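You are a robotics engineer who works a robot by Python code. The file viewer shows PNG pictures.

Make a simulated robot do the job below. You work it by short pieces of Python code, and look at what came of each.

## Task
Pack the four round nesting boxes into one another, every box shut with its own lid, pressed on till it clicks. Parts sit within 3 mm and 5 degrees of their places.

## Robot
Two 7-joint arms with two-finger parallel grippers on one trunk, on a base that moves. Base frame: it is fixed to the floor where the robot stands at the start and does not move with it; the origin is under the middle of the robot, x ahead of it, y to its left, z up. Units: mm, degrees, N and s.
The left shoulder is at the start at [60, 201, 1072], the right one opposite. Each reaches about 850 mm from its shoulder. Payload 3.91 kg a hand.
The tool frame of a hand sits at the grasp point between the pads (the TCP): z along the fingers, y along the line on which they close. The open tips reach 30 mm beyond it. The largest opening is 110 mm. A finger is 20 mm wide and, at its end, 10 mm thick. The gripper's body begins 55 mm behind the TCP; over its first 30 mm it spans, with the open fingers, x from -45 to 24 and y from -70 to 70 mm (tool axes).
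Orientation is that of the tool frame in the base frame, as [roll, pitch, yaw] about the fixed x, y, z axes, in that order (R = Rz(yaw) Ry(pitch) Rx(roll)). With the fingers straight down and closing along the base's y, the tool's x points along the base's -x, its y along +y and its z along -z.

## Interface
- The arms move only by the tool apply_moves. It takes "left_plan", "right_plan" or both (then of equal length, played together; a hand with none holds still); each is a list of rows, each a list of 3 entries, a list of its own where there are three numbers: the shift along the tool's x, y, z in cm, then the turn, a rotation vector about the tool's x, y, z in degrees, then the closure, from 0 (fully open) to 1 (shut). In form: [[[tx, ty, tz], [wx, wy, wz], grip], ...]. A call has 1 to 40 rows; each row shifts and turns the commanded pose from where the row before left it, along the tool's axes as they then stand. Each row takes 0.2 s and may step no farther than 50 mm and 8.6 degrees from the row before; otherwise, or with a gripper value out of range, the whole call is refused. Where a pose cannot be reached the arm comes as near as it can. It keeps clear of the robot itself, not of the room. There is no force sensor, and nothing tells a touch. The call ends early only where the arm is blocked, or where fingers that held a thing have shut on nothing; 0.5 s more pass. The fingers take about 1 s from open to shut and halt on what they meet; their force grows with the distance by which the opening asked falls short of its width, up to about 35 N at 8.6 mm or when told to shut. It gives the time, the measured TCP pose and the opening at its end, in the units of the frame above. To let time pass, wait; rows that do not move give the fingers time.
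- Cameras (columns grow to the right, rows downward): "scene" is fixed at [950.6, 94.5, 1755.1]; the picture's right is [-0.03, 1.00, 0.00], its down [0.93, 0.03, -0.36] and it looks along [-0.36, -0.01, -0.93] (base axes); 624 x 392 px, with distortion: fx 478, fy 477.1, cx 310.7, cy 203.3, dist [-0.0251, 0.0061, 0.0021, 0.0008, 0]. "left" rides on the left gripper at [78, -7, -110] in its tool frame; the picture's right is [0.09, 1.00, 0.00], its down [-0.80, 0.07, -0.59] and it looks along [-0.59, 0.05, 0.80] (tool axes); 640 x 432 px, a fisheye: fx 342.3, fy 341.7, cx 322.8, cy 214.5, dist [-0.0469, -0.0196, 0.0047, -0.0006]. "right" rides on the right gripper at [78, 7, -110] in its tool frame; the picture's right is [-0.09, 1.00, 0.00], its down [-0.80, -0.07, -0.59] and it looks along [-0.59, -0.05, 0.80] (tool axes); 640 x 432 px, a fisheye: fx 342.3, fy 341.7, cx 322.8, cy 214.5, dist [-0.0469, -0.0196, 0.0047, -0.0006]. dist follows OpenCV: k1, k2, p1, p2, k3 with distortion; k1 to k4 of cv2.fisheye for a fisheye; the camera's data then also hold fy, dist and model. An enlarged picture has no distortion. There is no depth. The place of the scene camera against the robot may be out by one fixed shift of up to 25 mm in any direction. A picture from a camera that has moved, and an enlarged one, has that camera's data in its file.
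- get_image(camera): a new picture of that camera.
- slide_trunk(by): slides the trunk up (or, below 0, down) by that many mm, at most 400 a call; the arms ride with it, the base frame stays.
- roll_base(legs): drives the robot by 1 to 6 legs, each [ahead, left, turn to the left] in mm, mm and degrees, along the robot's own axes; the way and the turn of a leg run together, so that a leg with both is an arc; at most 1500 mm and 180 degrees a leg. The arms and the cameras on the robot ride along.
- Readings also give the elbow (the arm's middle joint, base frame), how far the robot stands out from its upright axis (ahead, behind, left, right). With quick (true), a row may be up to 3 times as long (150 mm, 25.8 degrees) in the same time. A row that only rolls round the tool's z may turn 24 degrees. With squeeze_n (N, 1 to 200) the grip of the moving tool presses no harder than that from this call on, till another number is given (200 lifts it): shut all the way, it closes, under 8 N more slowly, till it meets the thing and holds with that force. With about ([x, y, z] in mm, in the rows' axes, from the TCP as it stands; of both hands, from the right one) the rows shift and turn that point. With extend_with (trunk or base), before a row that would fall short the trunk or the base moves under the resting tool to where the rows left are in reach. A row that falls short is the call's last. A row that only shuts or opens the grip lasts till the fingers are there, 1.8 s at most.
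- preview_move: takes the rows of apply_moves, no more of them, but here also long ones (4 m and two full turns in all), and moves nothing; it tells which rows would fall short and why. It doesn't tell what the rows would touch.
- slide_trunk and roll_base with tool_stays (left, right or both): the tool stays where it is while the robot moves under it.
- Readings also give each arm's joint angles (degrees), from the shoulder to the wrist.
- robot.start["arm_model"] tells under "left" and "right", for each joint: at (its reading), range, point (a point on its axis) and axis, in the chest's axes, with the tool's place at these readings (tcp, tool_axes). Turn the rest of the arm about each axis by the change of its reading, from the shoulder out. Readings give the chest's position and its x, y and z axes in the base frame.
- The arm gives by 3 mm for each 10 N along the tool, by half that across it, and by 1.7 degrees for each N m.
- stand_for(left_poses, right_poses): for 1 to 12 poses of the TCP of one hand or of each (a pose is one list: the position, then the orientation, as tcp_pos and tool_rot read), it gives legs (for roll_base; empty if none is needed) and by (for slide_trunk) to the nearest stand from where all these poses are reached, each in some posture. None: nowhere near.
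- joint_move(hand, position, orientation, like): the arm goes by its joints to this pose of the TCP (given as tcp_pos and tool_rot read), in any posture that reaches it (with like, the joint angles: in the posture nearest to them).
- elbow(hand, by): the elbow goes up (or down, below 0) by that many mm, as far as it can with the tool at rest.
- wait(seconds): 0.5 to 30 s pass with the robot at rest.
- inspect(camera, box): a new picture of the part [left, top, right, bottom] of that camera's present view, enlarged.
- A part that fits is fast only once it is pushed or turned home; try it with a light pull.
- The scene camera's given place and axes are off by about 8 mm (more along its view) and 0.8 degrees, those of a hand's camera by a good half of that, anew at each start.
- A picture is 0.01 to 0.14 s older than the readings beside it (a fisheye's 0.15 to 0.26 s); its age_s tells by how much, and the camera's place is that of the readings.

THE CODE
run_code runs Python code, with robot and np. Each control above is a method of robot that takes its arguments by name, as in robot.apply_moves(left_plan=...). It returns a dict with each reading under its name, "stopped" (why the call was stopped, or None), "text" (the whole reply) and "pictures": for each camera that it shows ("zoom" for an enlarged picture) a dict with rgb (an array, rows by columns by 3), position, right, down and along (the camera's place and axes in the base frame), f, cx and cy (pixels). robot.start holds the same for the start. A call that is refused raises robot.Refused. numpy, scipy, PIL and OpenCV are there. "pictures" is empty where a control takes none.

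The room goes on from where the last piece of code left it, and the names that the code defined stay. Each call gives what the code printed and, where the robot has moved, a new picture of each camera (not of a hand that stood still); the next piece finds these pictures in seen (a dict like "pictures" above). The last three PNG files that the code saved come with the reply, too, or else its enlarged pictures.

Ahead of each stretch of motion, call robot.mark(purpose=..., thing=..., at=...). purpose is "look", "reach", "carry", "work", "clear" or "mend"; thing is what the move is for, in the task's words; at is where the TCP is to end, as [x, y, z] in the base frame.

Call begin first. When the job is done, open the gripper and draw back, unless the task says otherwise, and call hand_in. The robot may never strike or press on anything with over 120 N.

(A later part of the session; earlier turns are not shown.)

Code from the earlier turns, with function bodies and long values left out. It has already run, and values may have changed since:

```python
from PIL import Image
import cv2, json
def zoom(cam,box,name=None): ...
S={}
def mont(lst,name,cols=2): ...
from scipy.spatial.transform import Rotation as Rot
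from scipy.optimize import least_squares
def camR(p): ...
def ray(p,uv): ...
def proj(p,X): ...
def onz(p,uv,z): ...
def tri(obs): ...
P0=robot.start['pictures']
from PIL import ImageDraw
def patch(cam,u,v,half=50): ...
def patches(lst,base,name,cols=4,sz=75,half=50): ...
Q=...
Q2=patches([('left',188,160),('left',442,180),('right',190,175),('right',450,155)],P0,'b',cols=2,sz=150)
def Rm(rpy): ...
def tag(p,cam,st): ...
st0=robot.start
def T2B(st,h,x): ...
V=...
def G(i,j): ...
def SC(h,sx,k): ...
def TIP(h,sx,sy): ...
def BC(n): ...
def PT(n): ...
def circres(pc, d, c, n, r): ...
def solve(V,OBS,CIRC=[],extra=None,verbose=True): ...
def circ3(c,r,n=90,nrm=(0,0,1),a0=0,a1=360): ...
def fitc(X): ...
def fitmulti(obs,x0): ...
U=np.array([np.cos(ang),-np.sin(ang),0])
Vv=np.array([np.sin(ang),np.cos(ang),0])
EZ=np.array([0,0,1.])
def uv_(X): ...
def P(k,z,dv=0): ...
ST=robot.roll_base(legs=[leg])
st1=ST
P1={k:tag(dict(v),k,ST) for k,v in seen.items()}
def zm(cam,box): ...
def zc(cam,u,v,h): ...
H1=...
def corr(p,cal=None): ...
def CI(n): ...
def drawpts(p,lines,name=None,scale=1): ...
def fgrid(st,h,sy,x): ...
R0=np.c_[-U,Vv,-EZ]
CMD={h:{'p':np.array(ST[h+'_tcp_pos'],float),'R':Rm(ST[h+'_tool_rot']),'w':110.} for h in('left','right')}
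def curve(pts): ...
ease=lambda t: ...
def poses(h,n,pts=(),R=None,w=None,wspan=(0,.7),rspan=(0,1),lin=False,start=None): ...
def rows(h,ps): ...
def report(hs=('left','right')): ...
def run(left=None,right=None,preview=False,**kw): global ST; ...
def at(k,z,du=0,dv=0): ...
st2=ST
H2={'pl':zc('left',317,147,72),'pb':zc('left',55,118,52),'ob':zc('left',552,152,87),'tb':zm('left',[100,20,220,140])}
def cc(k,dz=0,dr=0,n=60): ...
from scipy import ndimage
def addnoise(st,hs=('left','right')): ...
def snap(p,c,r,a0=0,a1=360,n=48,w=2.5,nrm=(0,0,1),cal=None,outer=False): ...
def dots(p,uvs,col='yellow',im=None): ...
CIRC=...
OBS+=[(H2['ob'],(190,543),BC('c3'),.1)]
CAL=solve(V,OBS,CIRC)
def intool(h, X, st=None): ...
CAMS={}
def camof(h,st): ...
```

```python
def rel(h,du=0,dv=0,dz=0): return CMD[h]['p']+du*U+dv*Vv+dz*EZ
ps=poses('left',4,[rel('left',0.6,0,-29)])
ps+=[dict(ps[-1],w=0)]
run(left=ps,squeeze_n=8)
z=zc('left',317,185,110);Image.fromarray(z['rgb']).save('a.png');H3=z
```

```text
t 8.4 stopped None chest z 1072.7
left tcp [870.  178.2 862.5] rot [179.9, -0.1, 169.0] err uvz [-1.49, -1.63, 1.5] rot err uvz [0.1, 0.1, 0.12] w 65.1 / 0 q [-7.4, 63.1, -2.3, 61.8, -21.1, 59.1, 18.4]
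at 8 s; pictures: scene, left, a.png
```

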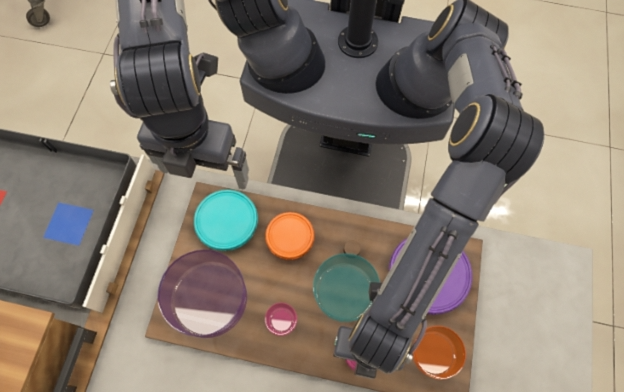

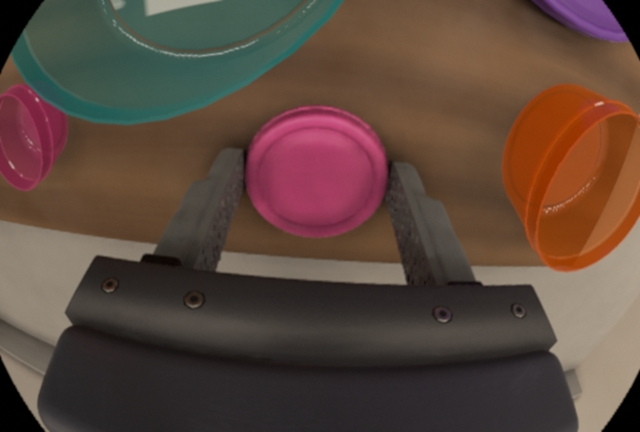

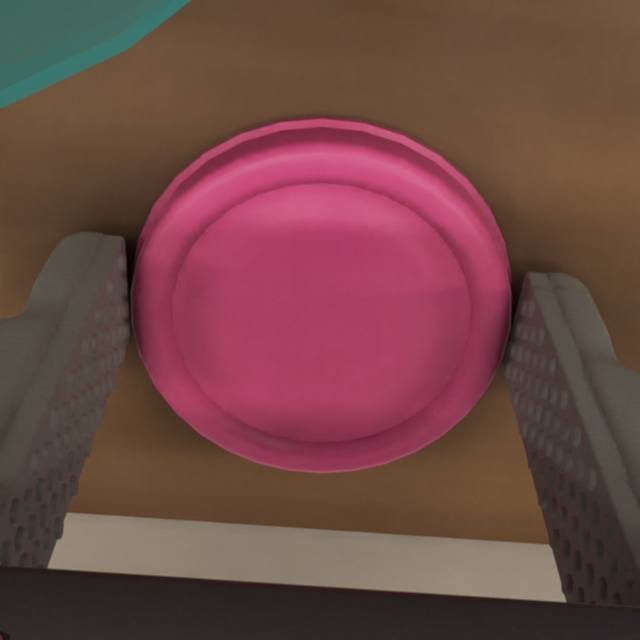

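```python
st3=ST
def toolcam(p):
    # camera record expressed in its own hand's tool frame
    h=p['cam'];st=p['st'];q=corr(dict(p,st=dict(st,t=-1.)));R=Rm(st[h+'_tool_rot'])
    q['position']=(q['position']-st[h+'_tcp_pos'])@R
    for k in('right','down','along'): q[k]=q[k]@R
    return q
def fit_tool(p,uv,r,x0,fixz=None,tilt=False):
    q=toolcam(p);d=ray(q,uv)
    def f(x):
        n=np.array([x[3],x[4],1.]) if tilt else EZ
        return circres(q,d,np.array([x[0],x[1],x[2] if fixz is None else fixz]),n/np.linalg.norm(n),r)
    s=least_squares(f,np.r_[x0,0,0].astype(float),loss='soft_l1',f_scale=.05)
    if fixz is not None: s.x[2]=fixz
    return np.round(np.r_[s.x[:3],np.degrees(s.x[3:]),s.fun.std()],2).tolist()
print(fit_tool(H3,[(173,310),(322,183),(470,315),(325,442)],25.1,[0,0,24]))
print(toolcam(H3)['position'],toolcam(H2['pl'])['position'],toolcam(P0['left'])['position'])
K1=zc('left',568,245,32);K2=zc('left',130,105,32);K3=zc('left',590,110,32);K4=zc('left',243,175,35)
mont([k['rgb'] for k in(K1,K2,K3,K4)],'a')
```

```text
[-1.12, 0.41, 26.86, 0.0, 0.0, 0.01]
[  75.7   -4.8 -103.5] [  76.    -4.9 -103.9] [  75.3   -4.8 -104.4]
at 8 s; pictures: a.png
```

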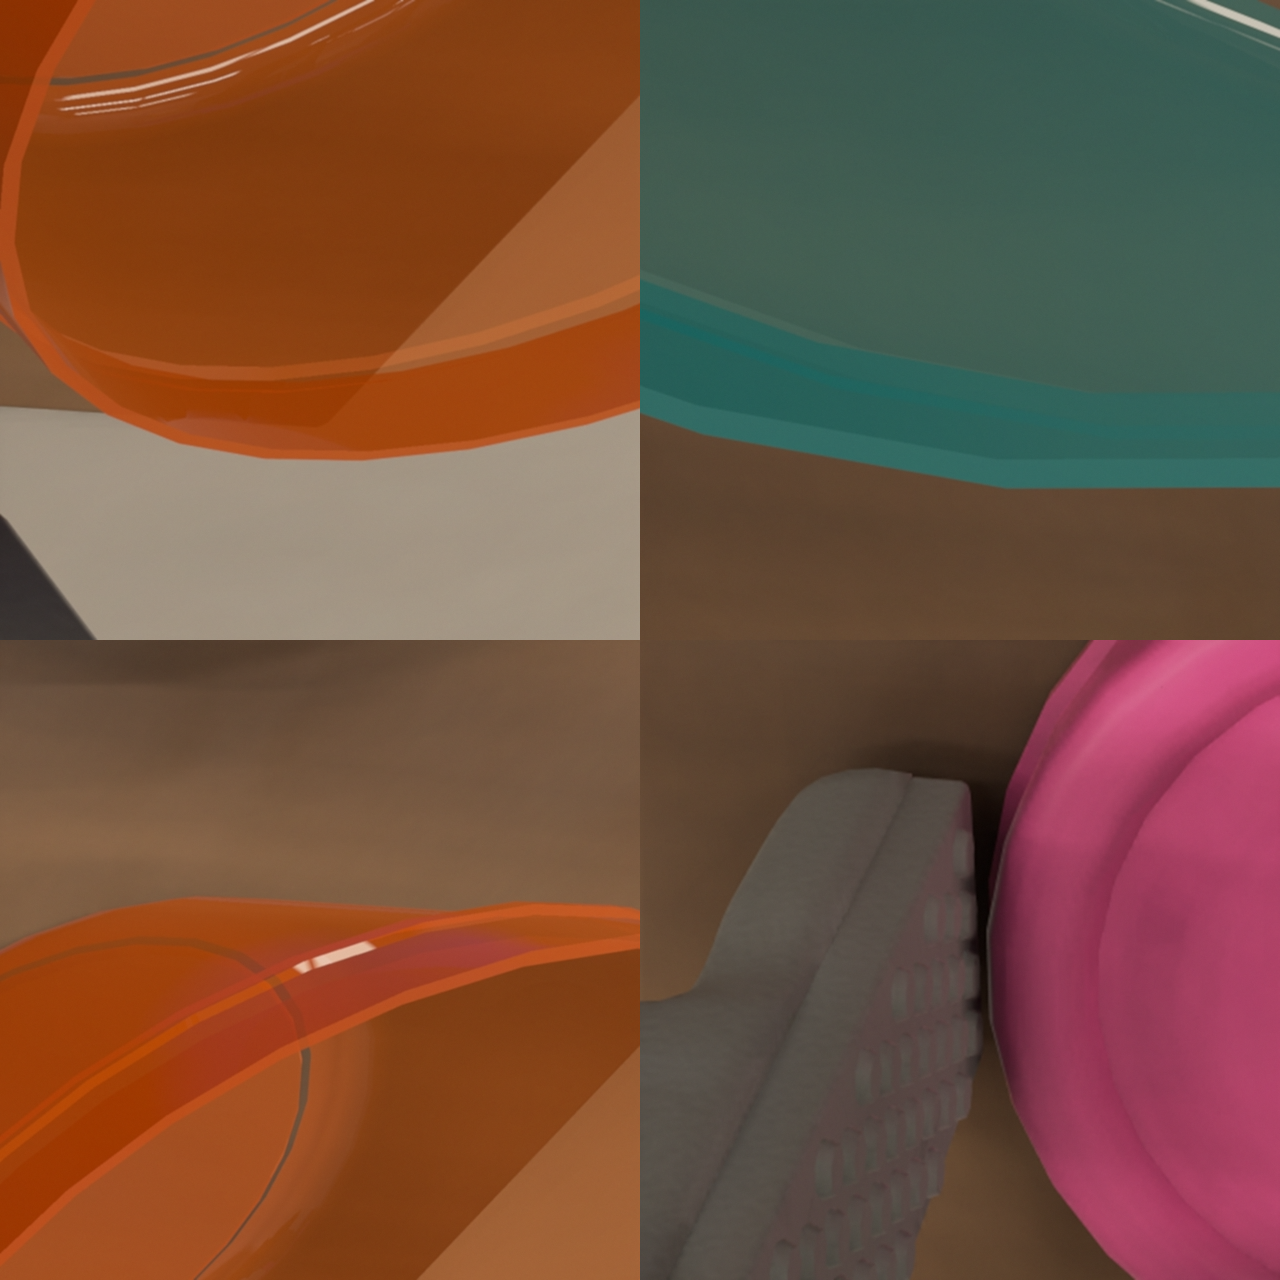

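```python
NOM={}
for h,ps in (('left',[P0['left'],P1['left'],H2['pl'],H3]),('right',[P0['right'],P1['right'],camof('right',ST)])):
    pp=[];RR=[]
    for p in ps:
        R=Rm(p['st'][h+'_tool_rot']);pp.append((p['position']-np.array(p['st'][h+'_tcp_pos']))@R);RR.append(camR(p)@R)
    print(h,np.round(pp,2).tolist(),np.round(Rot.from_matrix(RR).as_euler('xyz',degrees=True),2).tolist())
    NOM[h]=(np.mean(pp,0),Rot.from_matrix(RR).mean().as_matrix())
def astool(p):
    h=p['cam'];q={k:v for k,v in p.items() if k!='_R'};q['position']=NOM[h][0];q['right'],q['down'],q['along']=NOM[h][1]
    q['st']=dict(p['st'],t=-1.,**{h+'_tcp_pos':[0,0,0],h+'_tool_rot':[0,0,0]});return q
def toolcam(p): return corr(astool(p))
def intool(h,X,st=None):
    p=camof(h,st or ST);q=corr(p);t=toolcam(p)
    return (np.array(X)-q['position'])@camR(q).T@camR(t)+t['position']
def fromtool(h,x,st=None):
    p=camof(h,st or ST);q=corr(p);t=toolcam(p)
    return (np.array(x)-t['position'])@camR(t).T@camR(q)+q['position']
OBS=[(astool(o[0]),)+o[1:] if o[0]['st']['t']==-1 else o for o in OBS]
r=robot.get_image(camera='left');print(r['text'])
Q3=patches([('left',238,156),('left',396,168)],{'left':camof('left',ST)},'a',cols=2,sz=150)
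for q in Q3: tag(q,'left',ST)
```

```text
left [[78.18, -7.74, -111.38], [77.63, -8.06, -111.46], [78.9, -7.77, -110.83], [78.53, -7.7, -110.48]] [[3.73, 36.37, -83.55], [3.67, 36.25, -83.74], [3.8, 36.34, -83.75], [3.88, 36.2, -83.61]]
right [[77.79, 6.1, -108.66], [78.85, 5.52, -110.7], [77.85, 7.66, -108.9]] [[-3.63, 36.34, -96.25], [-3.7, 36.16, -96.3], [-3.7, 36.18, -96.26]]
taken
at 8 s; pictures: a.png
```

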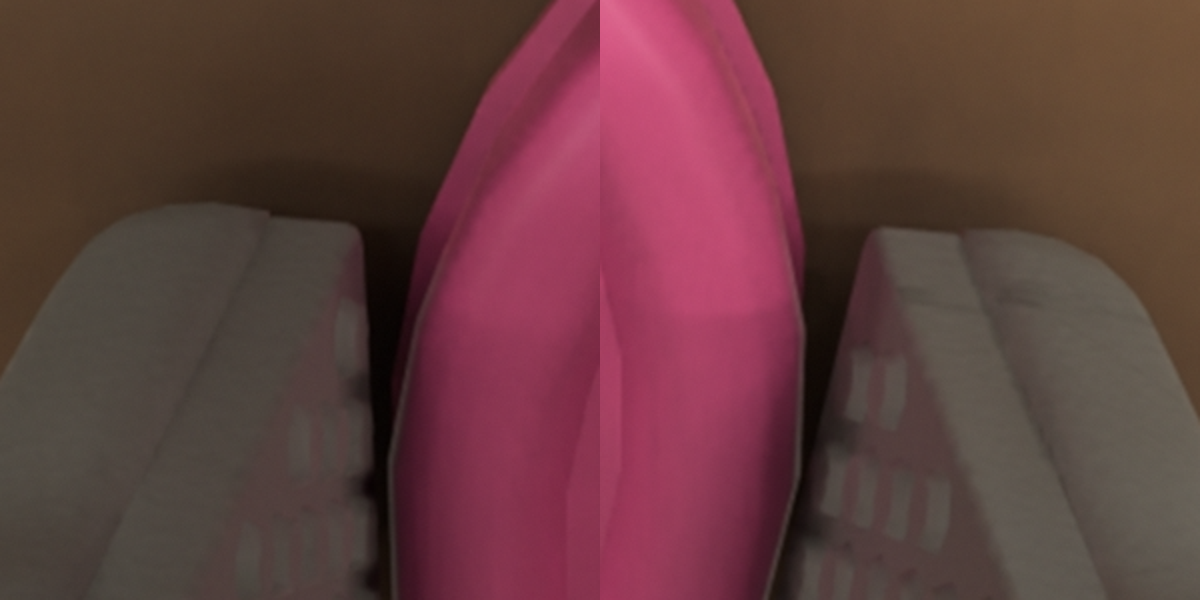

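```python
OBS+=[(astool(Q3[0]),(362,222),TIP('left',1,-1),.06),(astool(Q3[1]),(272,227),TIP('left',1,1),.06)]
CAL=solve(V,OBS,CIRC,verbose=False);print({k:np.round(CAL[k],2).tolist() for k in('left','right','tip','zb','pb','pl')})
LP=fit_tool(H3,[(173,310),(322,183),(470,315),(325,442)],25.1,[0,0,24]);print(LP)
d=CAL['pb'][:3]-CAL['pl'][:3];d[2]=0
p0=CMD['left']['p'].copy();tgt=p0+d+39*EZ
robot.mark(purpose='carry',thing='lid of the smallest (pink) box',at=(p0+d+23*EZ).tolist())
ps=poses('left',10,[p0+50*EZ+8*U,p0+d*.6+65*EZ+28*U,tgt+22*EZ,tgt])
run(left=ps,squeeze_n=200)
st4=ST
H4=zc('left',317,160,110);H4r=zc('right',430,163,40)
mont([H4['rgb'],H4r['rgb']],'a')
```

```text
{'left': [2.68, -1.14, 6.7, -0.24, -0.31, 0.26], 'right': [1.32, 0.62, 7.22, 0.2, -0.4, -0.2], 'tip': [9.67, 0.89, 29.54], 'zb': [828.15], 'pb': [812.27, 27.0, 857.99, 29.96], 'pl': [870.33, 180.05, 836.46, 25.09]}
[-1.51, -0.04, 25.22, 0.0, 0.0, 0.02]
t 11.0 stopped None chest z 1072.7
left tcp [811.4  25.3 900.2] rot [-179.8, -0.1, 169.1] err uvz [-2.05, -1.59, 0.2] rot err uvz [-0.2, 0.1, 0.22] w 64.5 / 0 q [-23.7, 67.8, -1.4, 55.9, -18.7, 65.5, 32.7]
at 11 s; pictures: scene, left, a.png
```

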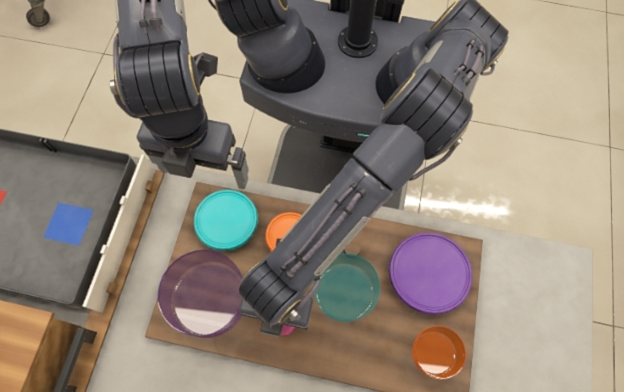

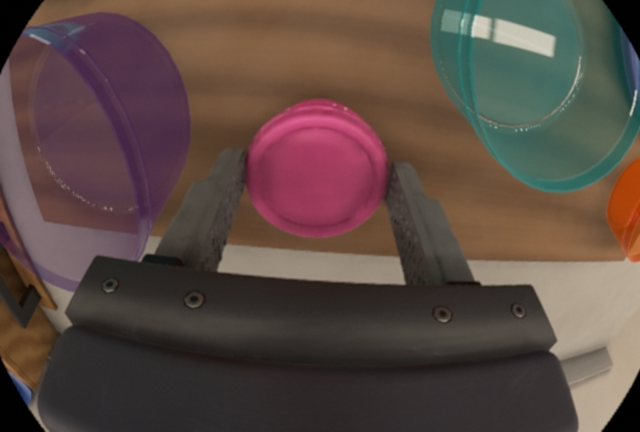

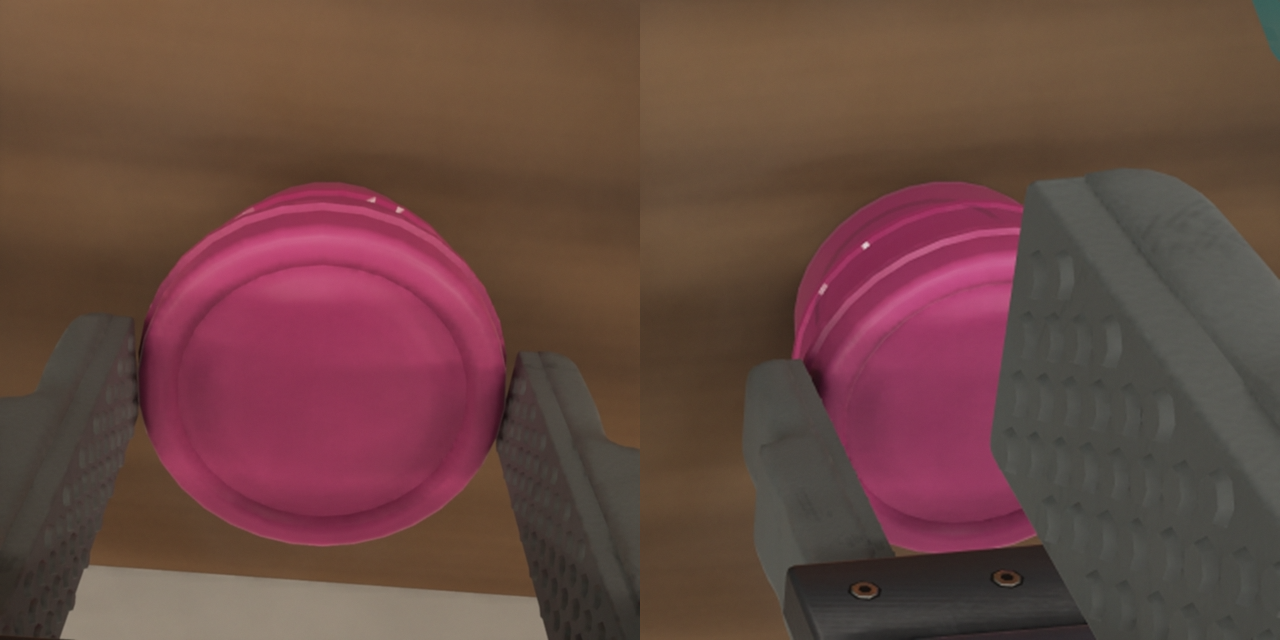

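```python
H4={'lid':H4,'near':zc('left',320,125,50),'tb':zc('left',535,105,105),'vb':zc('left',110,130,110)}
mont([H4['near']['rgb'],drawpts(H4['tb'],[(cc('tb'),'yellow')]),drawpts(H4['vb'],[(cc('vb'),'yellow')]),drawpts(H4r,[(cc('pb',-7,.7),'yellow')])],'a')
```

```text
at 11 s; pictures: a.png
```

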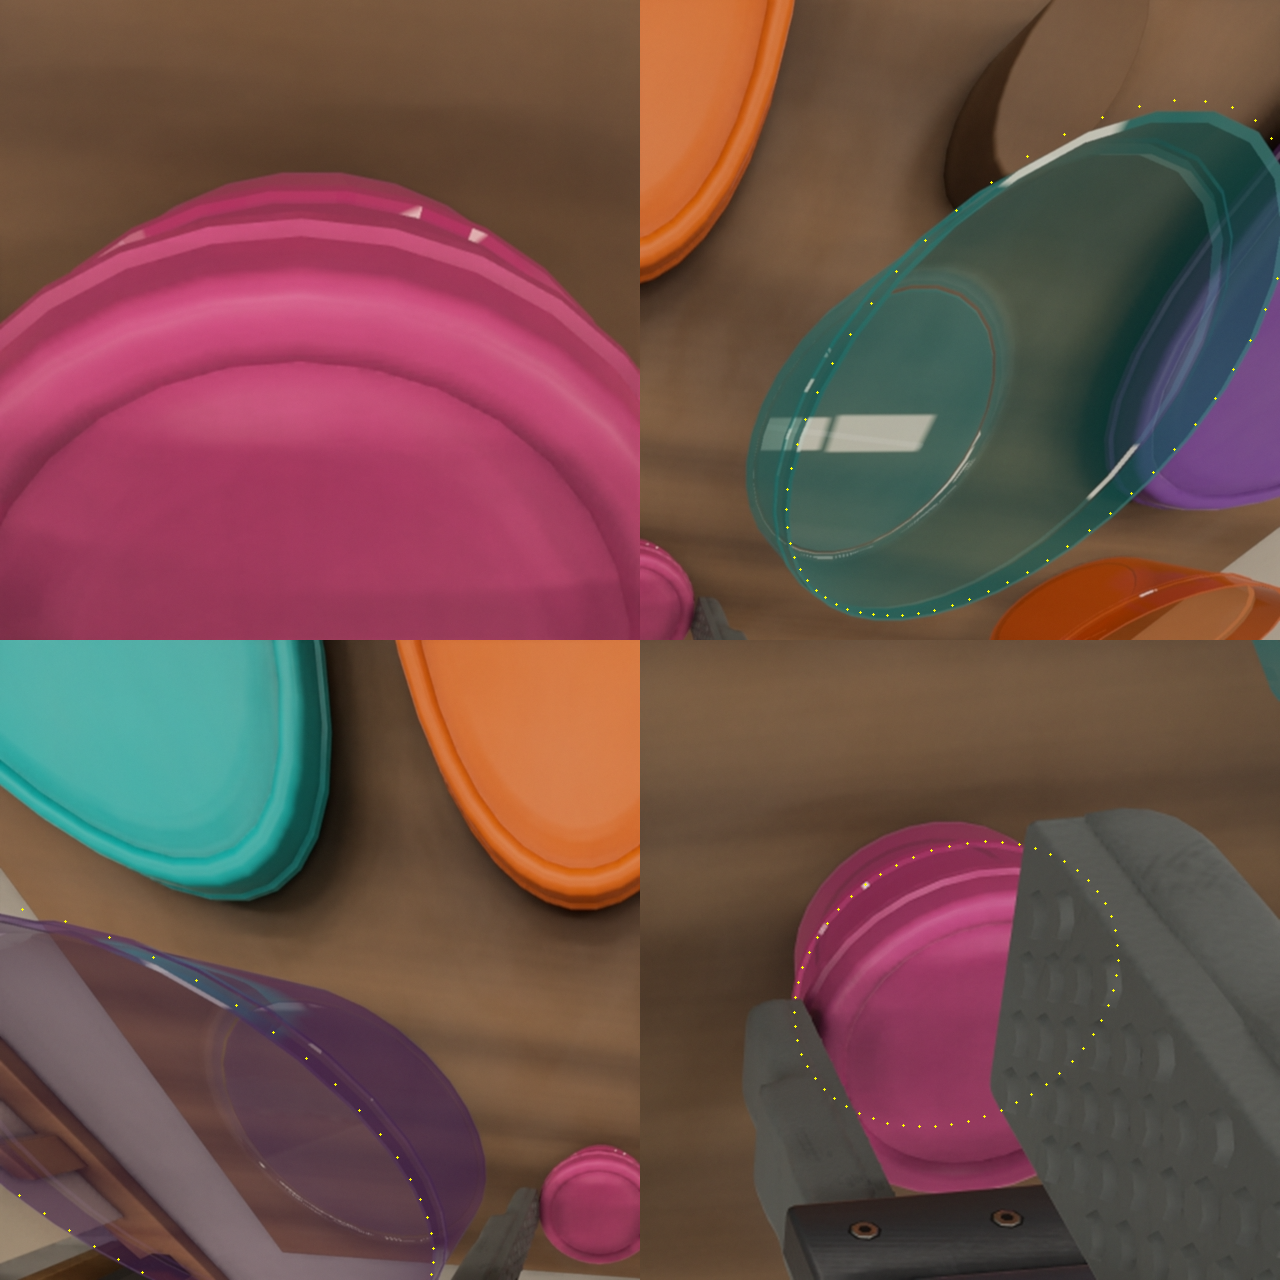

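```python
addnoise(st3,['left']);addnoise(st4)
def away(p,c): d=np.array(c)[:2]-corr(p)['position'][:2];return np.degrees(np.arctan2(d[1],d[0]))
def robust(p,uv,c,r,thr=.06):
    q=corr(p);d=ray(q,uv)
    f=lambda x:np.r_[circres(q,d,np.array(c)+x[:3],EZ,r+x[3]),x*[.01,.01,.01,.05]]
    s=least_squares(f,np.zeros(4),loss='cauchy',f_scale=.04);e=s.fun[:-4];return uv[np.abs(e)<max(thr,2.5*np.median(np.abs(e)))]
def farrim(p,k,span=80,w=3,n=30):
    a=away(p,CAL[k]);return robust(p,snap(p,CAL[k][:3],CAL[k][3],a-span,a+span,n,w,outer=True),CAL[k][:3],CAL[k][3])
lst=[('vb',S['vb']),('vb',H1['Rvb']),('vb',H1['Lvb']),('pb',S['pb']),('pb',H2['pb']),('pb',H1['Lvb']),('tb',S['tb']),('tb',H1['Rtb']),('tb',H2['pb']),('tb',H4['tb']),('ob',S['ob']),('ob',H1['Lob']),('ob',H1['Rob']),('ob',H2['ob']),('ob',K1),('tb',K2)]
AUTO=[(p,farrim(p,k,span=65),CI(k),.1) for k,p in lst]
ims=[cv2.resize(dots(a[0],a[1]),None,fx=.6,fy=.6,interpolation=cv2.INTER_AREA) for a in AUTO]
mont(ims,'a',4);print([len(a[1]) for a in AUTO])
H4['vb2']=zc('left',85,255,45);H4['c4']=zc('left',45,220,32);H4['tb2']=zc('left',525,120,65)
mont([H4[k]['rgb'] for k in('vb2','c4','tb2')],'b')
```

```text
numpy/_core/fromnumeric.py:3860: RuntimeWarning: Mean of empty slice.
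  return _methods._mean(a, axis=axis, dtype=dtype,
numpy/_core/_methods.py:144: RuntimeWarning: invalid value encountered in scalar divide
  ret = ret.dtype.type(ret / rcount)
[24, 30, 27, 30, 30, 23, 30, 26, 11, 22, 30, 24, 30, 28, 7, 0]
at 11 s; pictures: a.png, b.png
```

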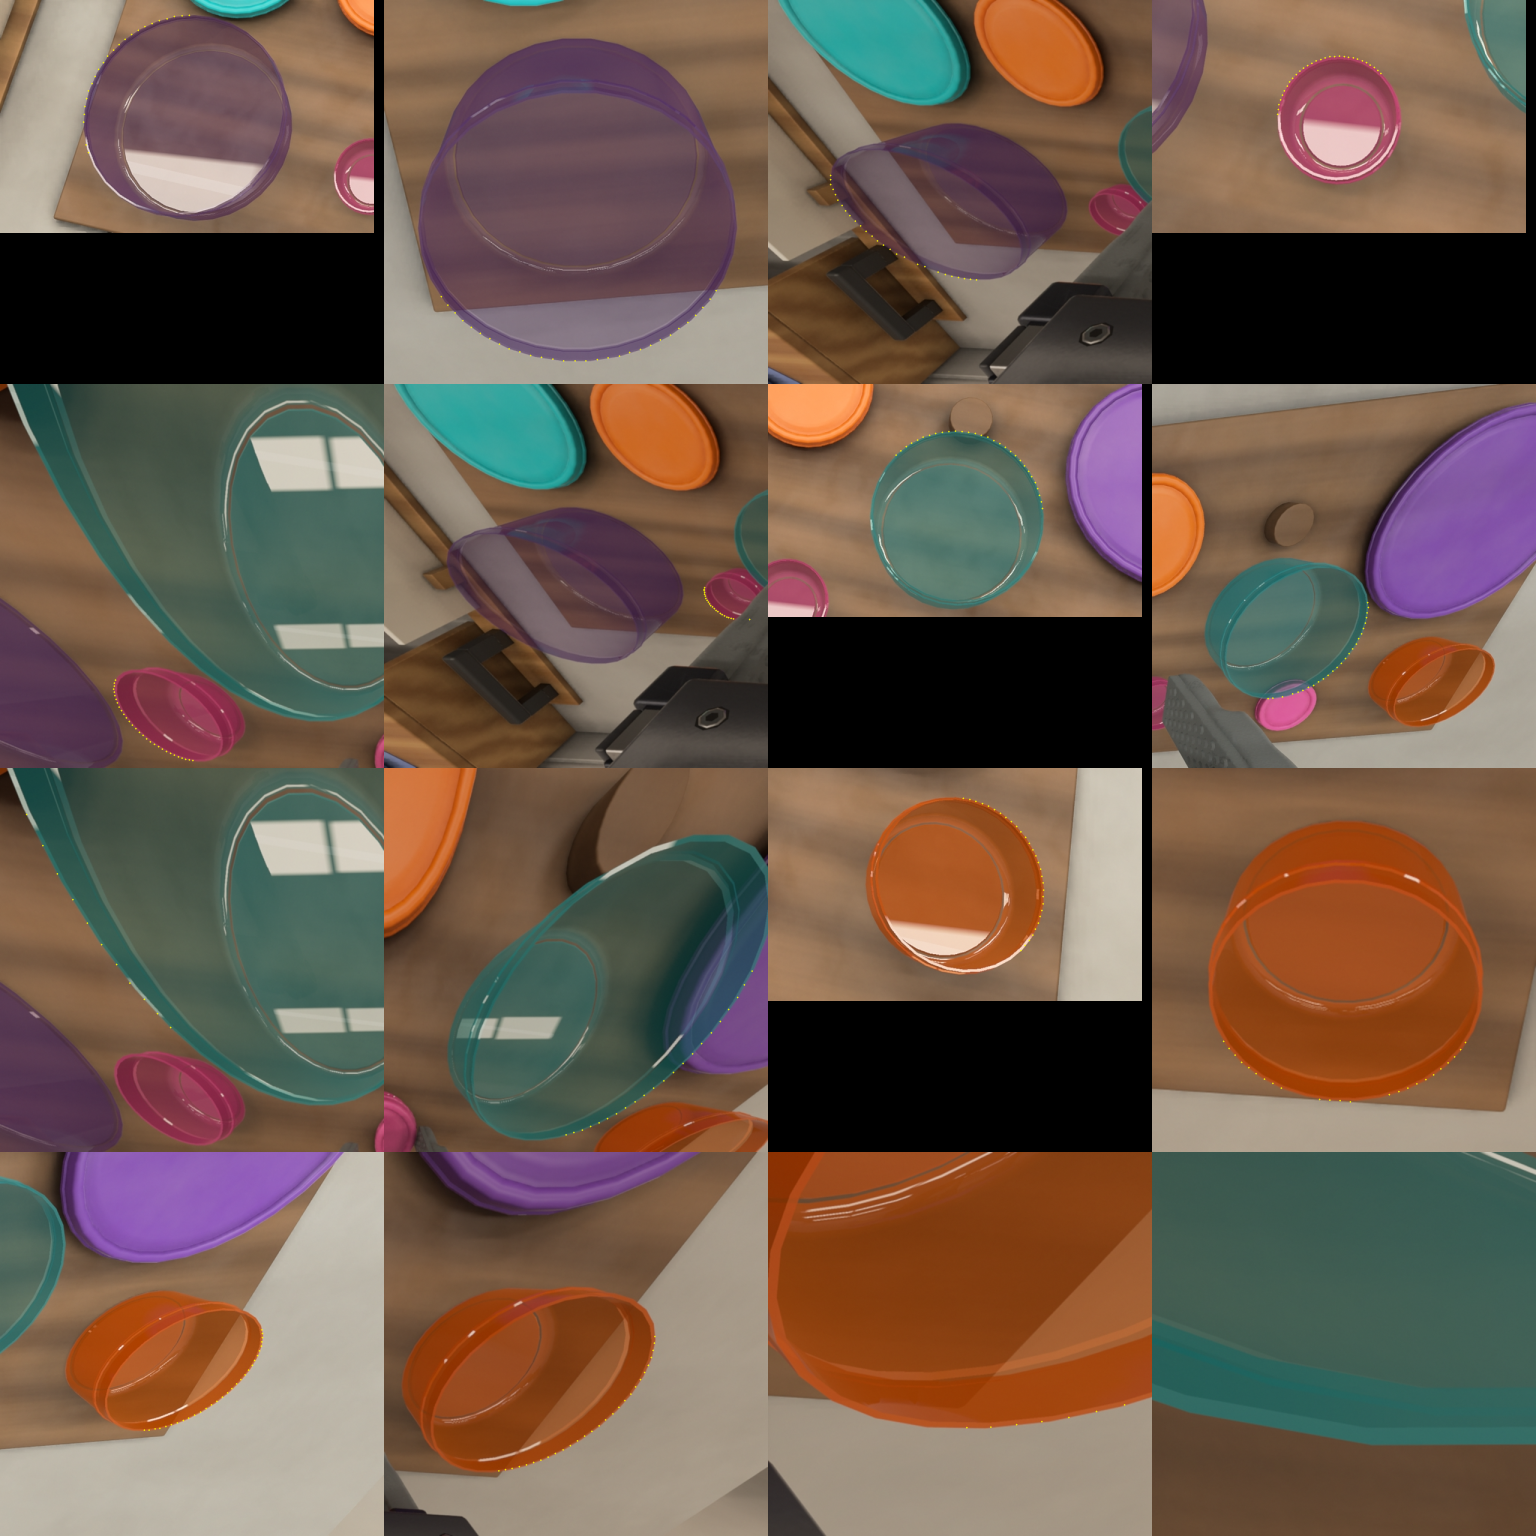

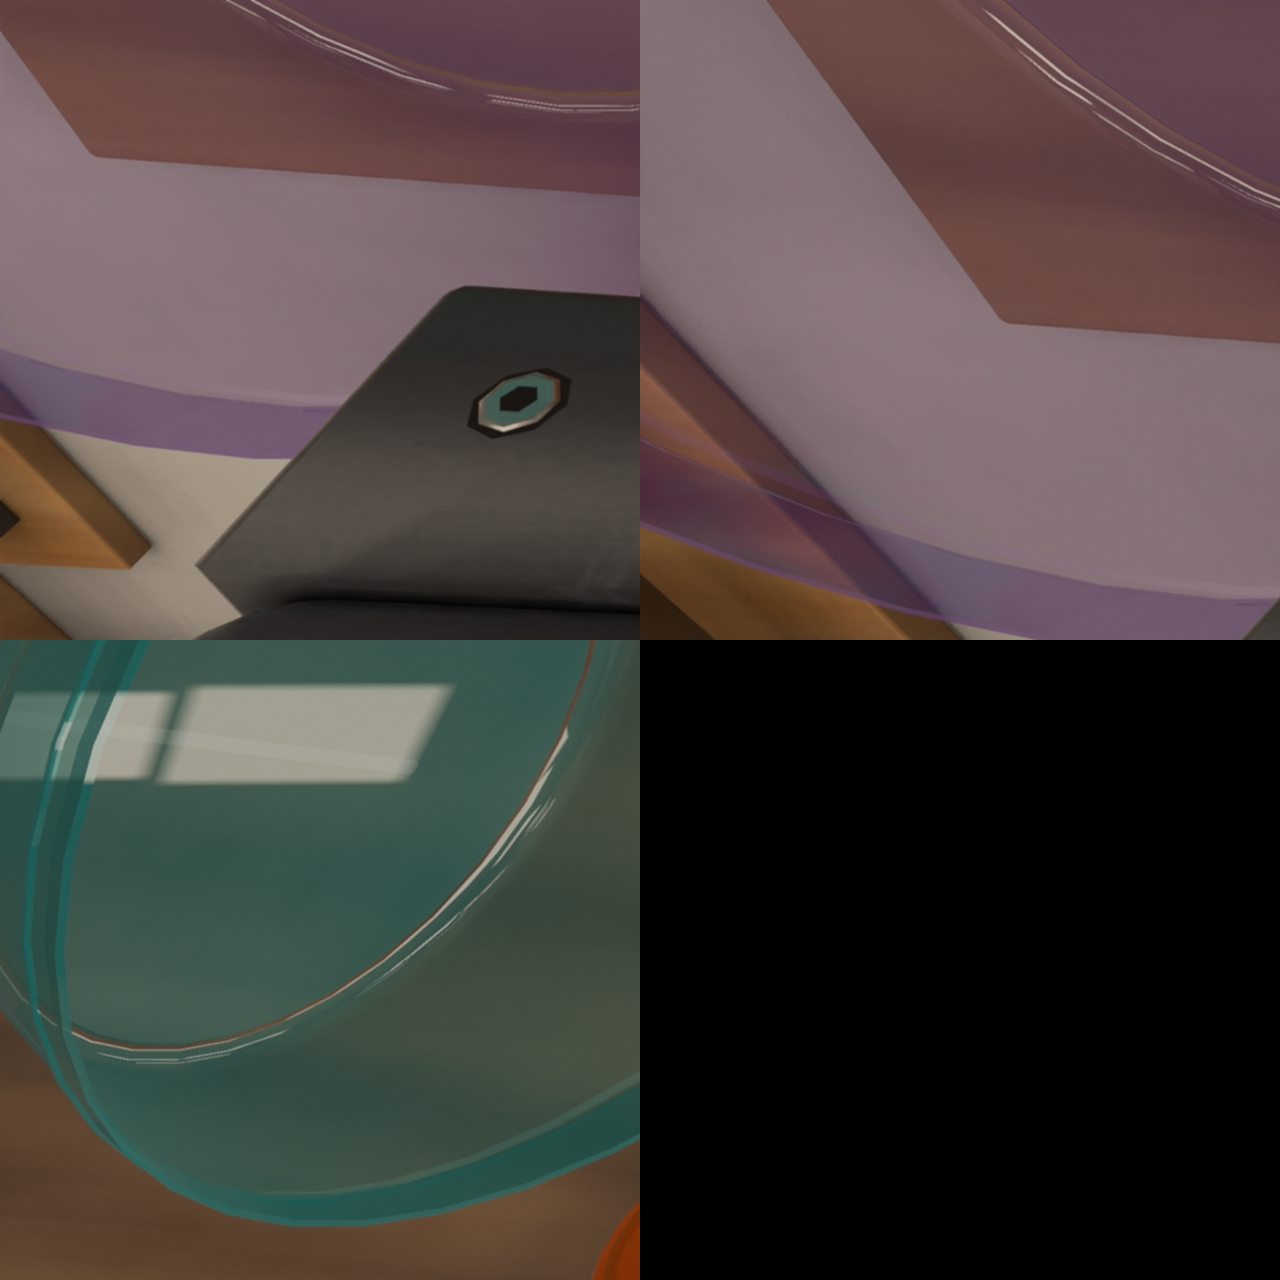

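```python
V['bead']=(np.array([.8,7.]),[2,3]);V['floor']=(np.array([9.2,2.]),[2,2]);V['step']=(np.array([15.85,16.2]),None);V['wall']=(np.array([1.1]),[1])
def BD(n): return lambda v,p:(v[n][:3]-v['bead'][1]*EZ,EZ,v[n][3]+v['bead'][0])
def FL(n): return lambda v,p:(np.r_[v[n][:2],v['zb'][0]+v['floor'][1]],EZ,v[n][3]-v['floor'][0])
def IN(n): return lambda v,p:(v[n][:3],EZ,v[n][3]-v['wall'][0])
def extra(v):
    b=np.array([v[k] for k in('pb','ob','tb','vb')]);l=np.array([v[k] for k in('pl','ol','tl','vl')])
    return np.r_[np.diff(b[:,3])-v['step'][0],np.diff(l[:,3])-v['step'][0],np.diff(b[:,2])-v['step'][1],np.diff(l[1:,2])]/.1
CIRC0=CIRC
man=[(S['vb'],[(204,225),(340,84),(470,190),(320,355)],FL('vb')),(S['pb'],[(250,210),(316,141),(384,210),(316,279)],FL('pb')),(S['tb'],[(194,250),(308,135),(420,245),(305,361)],FL('tb')),(S['ob'],[(179,200),(280,92),(392,205),(290,314)],FL('ob')),
(H1['Lob'],[(157,258),(325,389),(492,265),(325,103)],FL('ob')),(H1['Rvb'],[(120,255),(322,446),(521,255)],FL('vb')),(H2['pb'],[(384,220),(500,42),(585,502)],FL('tb')),(H4['tb2'],[(150,405),(593,10)],FL('tb')),(H4['tb'],[(354,350),(285,287),(182,552)],FL('tb')),
(H4['vb2'],[(590,92)],FL('vb')),(H2['ob'],[(262,305),(105,444)],FL('ob')),(H1['Rpb'],[(262,383)],FL('pb')),(H2['pb'],[(300,515)],FL('pb')),
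(H1['Lob'],[(325,156),(95,350),(551,352)],BD('ob')),(H1['Rpb'],[(350,193),(153,355)],BD('pb')),(H4r,[(340,201),(152,355)],BD('pb')),(H4['near'],[(305,191),(415,206),(540,287),(140,231)],BD('pb')),(H4['tb2'],[(23,295)],BD('tb')),(H2['ob'],[(60,445)],BD('ob')),
(H4['tb2'],[(54,305),(325,587),(560,531)],CI('tb')),(H4['tb2'],[(65,305),(325,579)],IN('tb')),(H1['Lob'],[(325,193)],IN('ob')),(H1['Rvb'],[(322,155)],IN('vb')),(H2['ob'],[(82,462)],IN('ob')),(H1['Rpb'],[(177,385),(350,228)],IN('pb')),
(H4['vb2'],[(255,459),(135,445)],CI('vb')),(H4['c4'],[(10,530)],CI('vb')),(H2['tb'],[(470,457),(290,431),(100,352)],CI('tb')),(K2,[(500,488),(200,459)],CI('tb')),(K2,[(500,459),(200,430)],IN('tb'))]
CIRC=CIRC0[:9]+[CIRC0[22]]+[(a[0],a[1][::2],a[2],a[3]) for a in AUTO if len(a[1])]+[(p,np.array(uv,float),f,.06) for p,uv,f in man]
OBS+=[(H4['c4'],(362,323),BC('c4'),.06)]
CAL=solve(V,OBS,CIRC,extra)
LP=fit_tool(H4['lid'],[(176,385),(322,265),(468,392),(325,516)],CAL['pl'][3],[0,0,24]);print('lid',LP)
print('box rim in tool',np.round(intool('left',CAL['pb'][:3]),2).tolist())
```

```text
circ scene 4 0.006 0.014
circ right 4 0.014 0.025
circ right 4 -0.003 0.015
circ scene 4 0.005 0.014
circ left 4 -0.014 0.021
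circ scene 4 0.001 0.003
circ right 4 -0.009 0.005
circ scene 4 -0.003 0.004
circ left 4 0.021 0.015
circ left 4 -0.003 0.007
circ scene 12 0.008 0.012
circ right 15 0.005 0.013
circ left 14 0.009 0.033
circ scene 15 0.001 0.008
circ left 15 0.01 0.023
circ left 12 0.005 0.016
circ scene 15 -0.002 0.01
circ right 13 0.006 0.032
circ left 6 0.036 0.029
circ left 11 -0.007 0.029
circ scene 15 -0.004 0.011
circ left 12 -0.0 0.021
circ right 15 -0.015 0.009
circ left 14 -0.016 0.024
circ left 4 -0.012 0.025
circ scene 4 -0.008 0.047
circ scene 4 0.01 0.024
circ scene 4 -0.019 0.022
circ scene 4 0.015 0.012
circ left 4 0.038 0.058
circ right 3 0.024 0.039
circ left 3 -0.094 0.027
circ left 2 0.011 0.042
circ left 3 0.048 0.019
circ left 1 -0.071 0.0
circ left 2 0.097 0.021
circ right 1 -0.024 0.0
circ left 1 -0.046 0.0
circ left 3 0.002 0.035
circ right 2 0.021 0.003
circ right 2 0.012 0.011
circ left 4 -0.024 0.08
circ left 1 0.017 0.0
circ left 1 0.024 0.0
circ left 3 -0.019 0.09
circ left 2 -0.011 0.018
circ left 1 -0.082 0.0
circ right 1 0.004 0.0
circ left 1 -0.004 0.0
circ right 2 -0.015 0.008
circ left 2 0.015 0.02
circ left 1 -0.032 0.0
circ left 3 -0.003 0.03
circ left 2 -0.016 0.013
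circ left 2 0.019 0.006
scene [-12.21, -11.91, 1.48, -0.34, -0.35, -0.53] [1.23, 1.34, 1.24, 0.08, 0.08, 0.05]
left [2.77, -1.36, 6.34, -0.15, -0.28, 0.28] [0.12, 0.61, 0.94, 0.08, 0.05, 0.05]
right [1.26, 0.4, 6.86, 0.29, -0.42, -0.21] [0.14, 0.61, 0.93, 0.09, 0.07, 0.05]
grid [407.4, -295.51, 750.96, 11.04] [1.69, 1.4, 0.88, 0.07]
screw [23.57, 25.18, 45.85, -65.03] [0.5, 0.24, 0.43, 1.08]
tip [9.69, 0.98, 29.55] [0.1, 0.19, 0.96]
c1 [525.66, -168.72] [0.68, 0.63]
c2 [642.5, 428.08] [0.83, 0.82]
zb [828.35] [1.16]
peg [670.67, 161.01, 845.65] [0.53, 0.45, 1.21]
n_left_0.0 [0.21, -0.51, -0.05, -0.01, -0.01, -0.04] [0.62, 0.64, 0.65, 0.07, 0.07, 0.06]
n_right_0.0 [0.07, 0.55, 0.13, 0.0, 0.02, 0.01] [0.57, 0.62, 0.65, 0.08, 0.07, 0.07]
n_left_2.4 [-0.41, -0.52, -0.19, -0.03, 0.02, -0.05] [0.56, 0.62, 0.55, 0.08, 0.07, 0.06]
n_right_2.4 [-0.31, -0.22, 0.08, -0.05, -0.0, -0.06] [0.53, 0.59, 0.51, 0.08, 0.07, 0.07]
c3 [964.74, 365.35] [0.94, 0.76]
c4 [848.5, -231.84] [0.74, 0.79]
pb [812.99, 25.63, 859.44, 28.89] [0.5, 0.41, 1.14, 0.14]
ob [866.98, 312.13, 875.45, 44.82] [0.59, 0.48, 1.12, 0.12]
tb [755.68, 146.04, 891.52, 60.67] [0.44, 0.36, 1.11, 0.14]
vb [774.98, -116.48, 907.58, 76.56] [0.54, 0.5, 1.12, 0.17]
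pl [871.08, 179.75, 836.31, 25.25] [0.62, 0.43, 1.32, 0.13]
ol [646.9, 36.1, 848.4, 41.11] [0.52, 0.47, 1.25, 0.13]
tl [616.14, -95.43, 848.4, 56.99] [0.53, 0.45, 1.25, 0.15]
vl [716.41, 312.62, 848.4, 72.85] [0.57, 0.5, 1.25, 0.19]
n_left_5.7 [-0.01, 1.13, 1.24, -0.0, 0.03, 0.09] [0.44, 0.49, 0.47, 0.08, 0.07, 0.06]
n_left_8.4 [0.14, 0.31, -0.31, 0.02, -0.01, -0.04] [0.56, 0.47, 0.56, 0.1, 0.1, 0.09]
n_left_11.0 [0.38, -1.08, -0.37, 0.02, -0.0, 0.07] [0.42, 0.48, 0.45, 0.09, 0.07, 0.06]
n_right_11.0 [0.03, 0.51, 0.1, 0.06, 0.0, -0.02] [0.66, 0.7, 0.79, 0.09, 0.08, 0.1]
bead [0.54, 9.82] [0.24, 0.64]
floor [9.19, 1.75] [0.17, 0.56]
step [15.88, 16.05] [0.07, 0.13]
wall [1.33] [0.09]
lid [-1.23, -0.11, 24.61, 0.0, 0.0, 0.04]
box rim in tool [-1.84, -0.15, 40.24]
at 11 s; pictures: none, as the robot has not moved
```

```python
run(left=poses('left',4,[rel('left',0.5,0,-4),rel('left',0.5,0,-13)]))
H5={'near':zc('left',320,125,50),'lid':zc('left',317,160,110),'r':zc('right',430,163,40),'tb2':zc('left',525,120,65),'c4':zc('left',45,220,32)}
mont([H5[k]['rgb'] for k in('near','lid','r','tb2')],'a')
```

```text
t 11.9 stopped None chest z 1072.3
left tcp [813.3  26.  891.4] rot [-179.7, 0.0, 169.1] err uvz [-0.82, -0.54, 4.4] rot err uvz [-0.3, -0.0, 0.22] w 64.5 / 0 q [-23.2, 68.7, -1.5, 55.5, -18.7, 64.7, 32.4]
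at 12 s; pictures: scene, left, a.png
```

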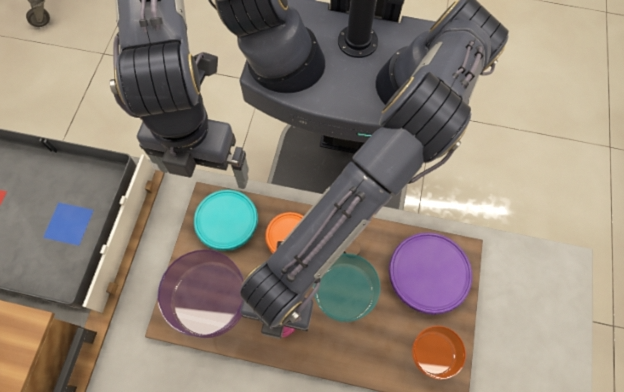

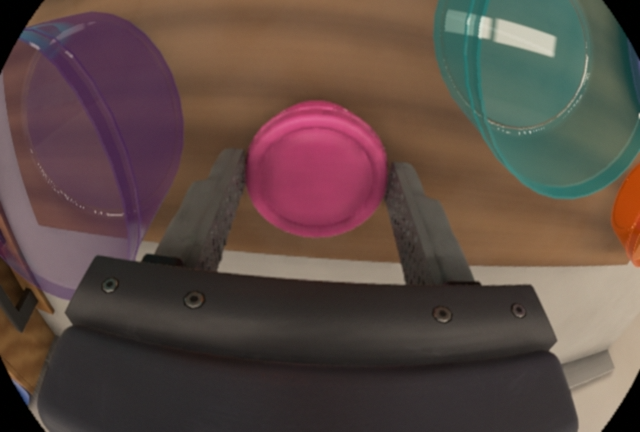

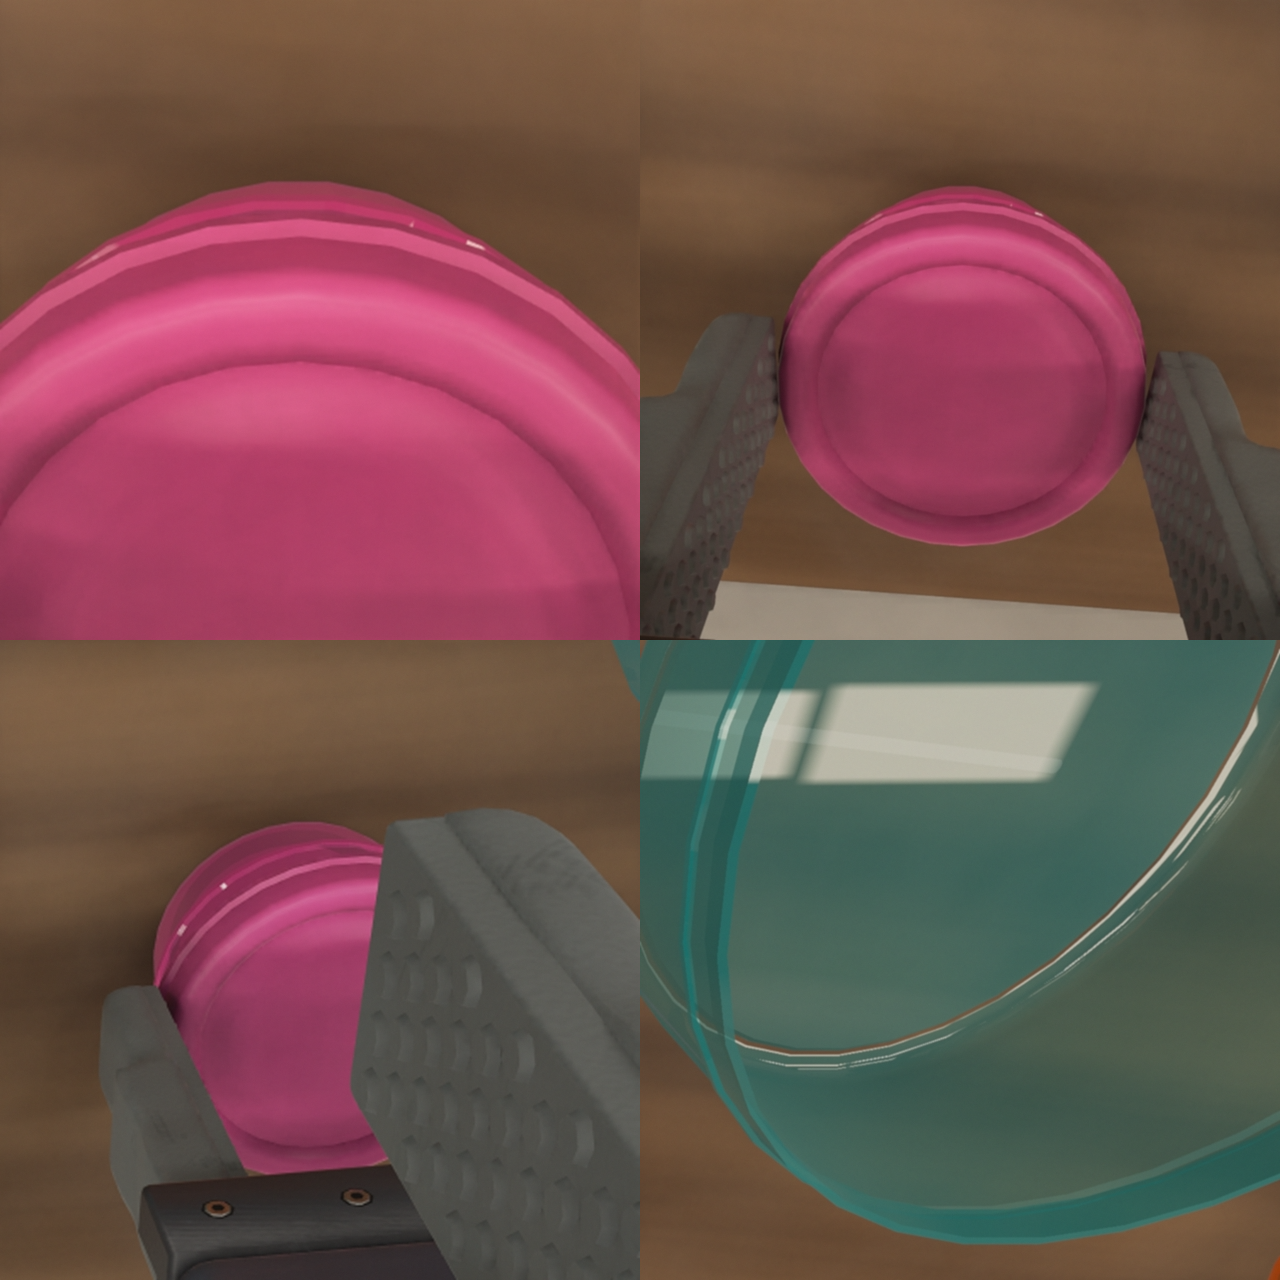

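```python
st5=ST
def locate(h,obs=(),circ=(),st=None,free={},verbose=True):
    st=st or ST;k='n_%s_%.1f'%(h,st['t']);ks=list(free)
    pre=[ray(p,uv)[0]@camR(p).T for p,uv,f,s in obs];prec=[ray(p,uv)@camR(p).T for p,uv,f,s in circ]
    def un(x):
        v=dict(CAL);v[k]=x[:6];i=6
        for a in ks: n=len(CAL[a]);v[a]=CAL[a]+x[i:i+n];i+=n
        return v
    sig=np.concatenate([[.8,.8,.8,.1,.1,.1]]+[free[a] for a in ks])
    def res(x,show=False):
        v=un(x);r=[x/sig]
        for (p,uv,f,s),dc in zip(obs,pre):
            q=corr(p,v);w=camR(q)@(f(v,p)-q['position']);w/=np.linalg.norm(w);r.append(np.degrees(w-dc)/s)
        for (p,uv,f,s),dc in zip(circ,prec):
            q=corr(p,v);r.append(circres(q,dc@camR(q),*f(v,p))/s)
        if show: print('rms',[round(float(np.sqrt((a**2).mean())),1) for a in r])
        return np.concatenate(r)
    s=least_squares(res,np.zeros(len(sig)),loss='soft_l1',f_scale=2);res(s.x,verbose)
    CAL.update(un(s.x))
    if verbose: print(k,np.round(s.x,2).tolist())
def truepose(h,st=None):
    o=fromtool(h,[0,0,0],st);R=(fromtool(h,np.eye(3),st)-o).T
    return np.round(uv_(o)[0],2).tolist(),np.round(uv_(np.degrees(Rot.from_matrix(R@R0.T).as_rotvec()))[0],2).tolist()
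A_=lambda a:np.array(a,float)
mont([np.array(Image.fromarray(H4['near']['rgb'][140:340]).resize((1280,400),Image.BICUBIC)),np.array(Image.fromarray(H5['near']['rgb'][140:340]).resize((1280,400),Image.BICUBIC))],'a',1)
Image.fromarray(H5['c4']['rgb']).save('b.png')
```

```text
at 12 s; pictures: a.png, b.png
```

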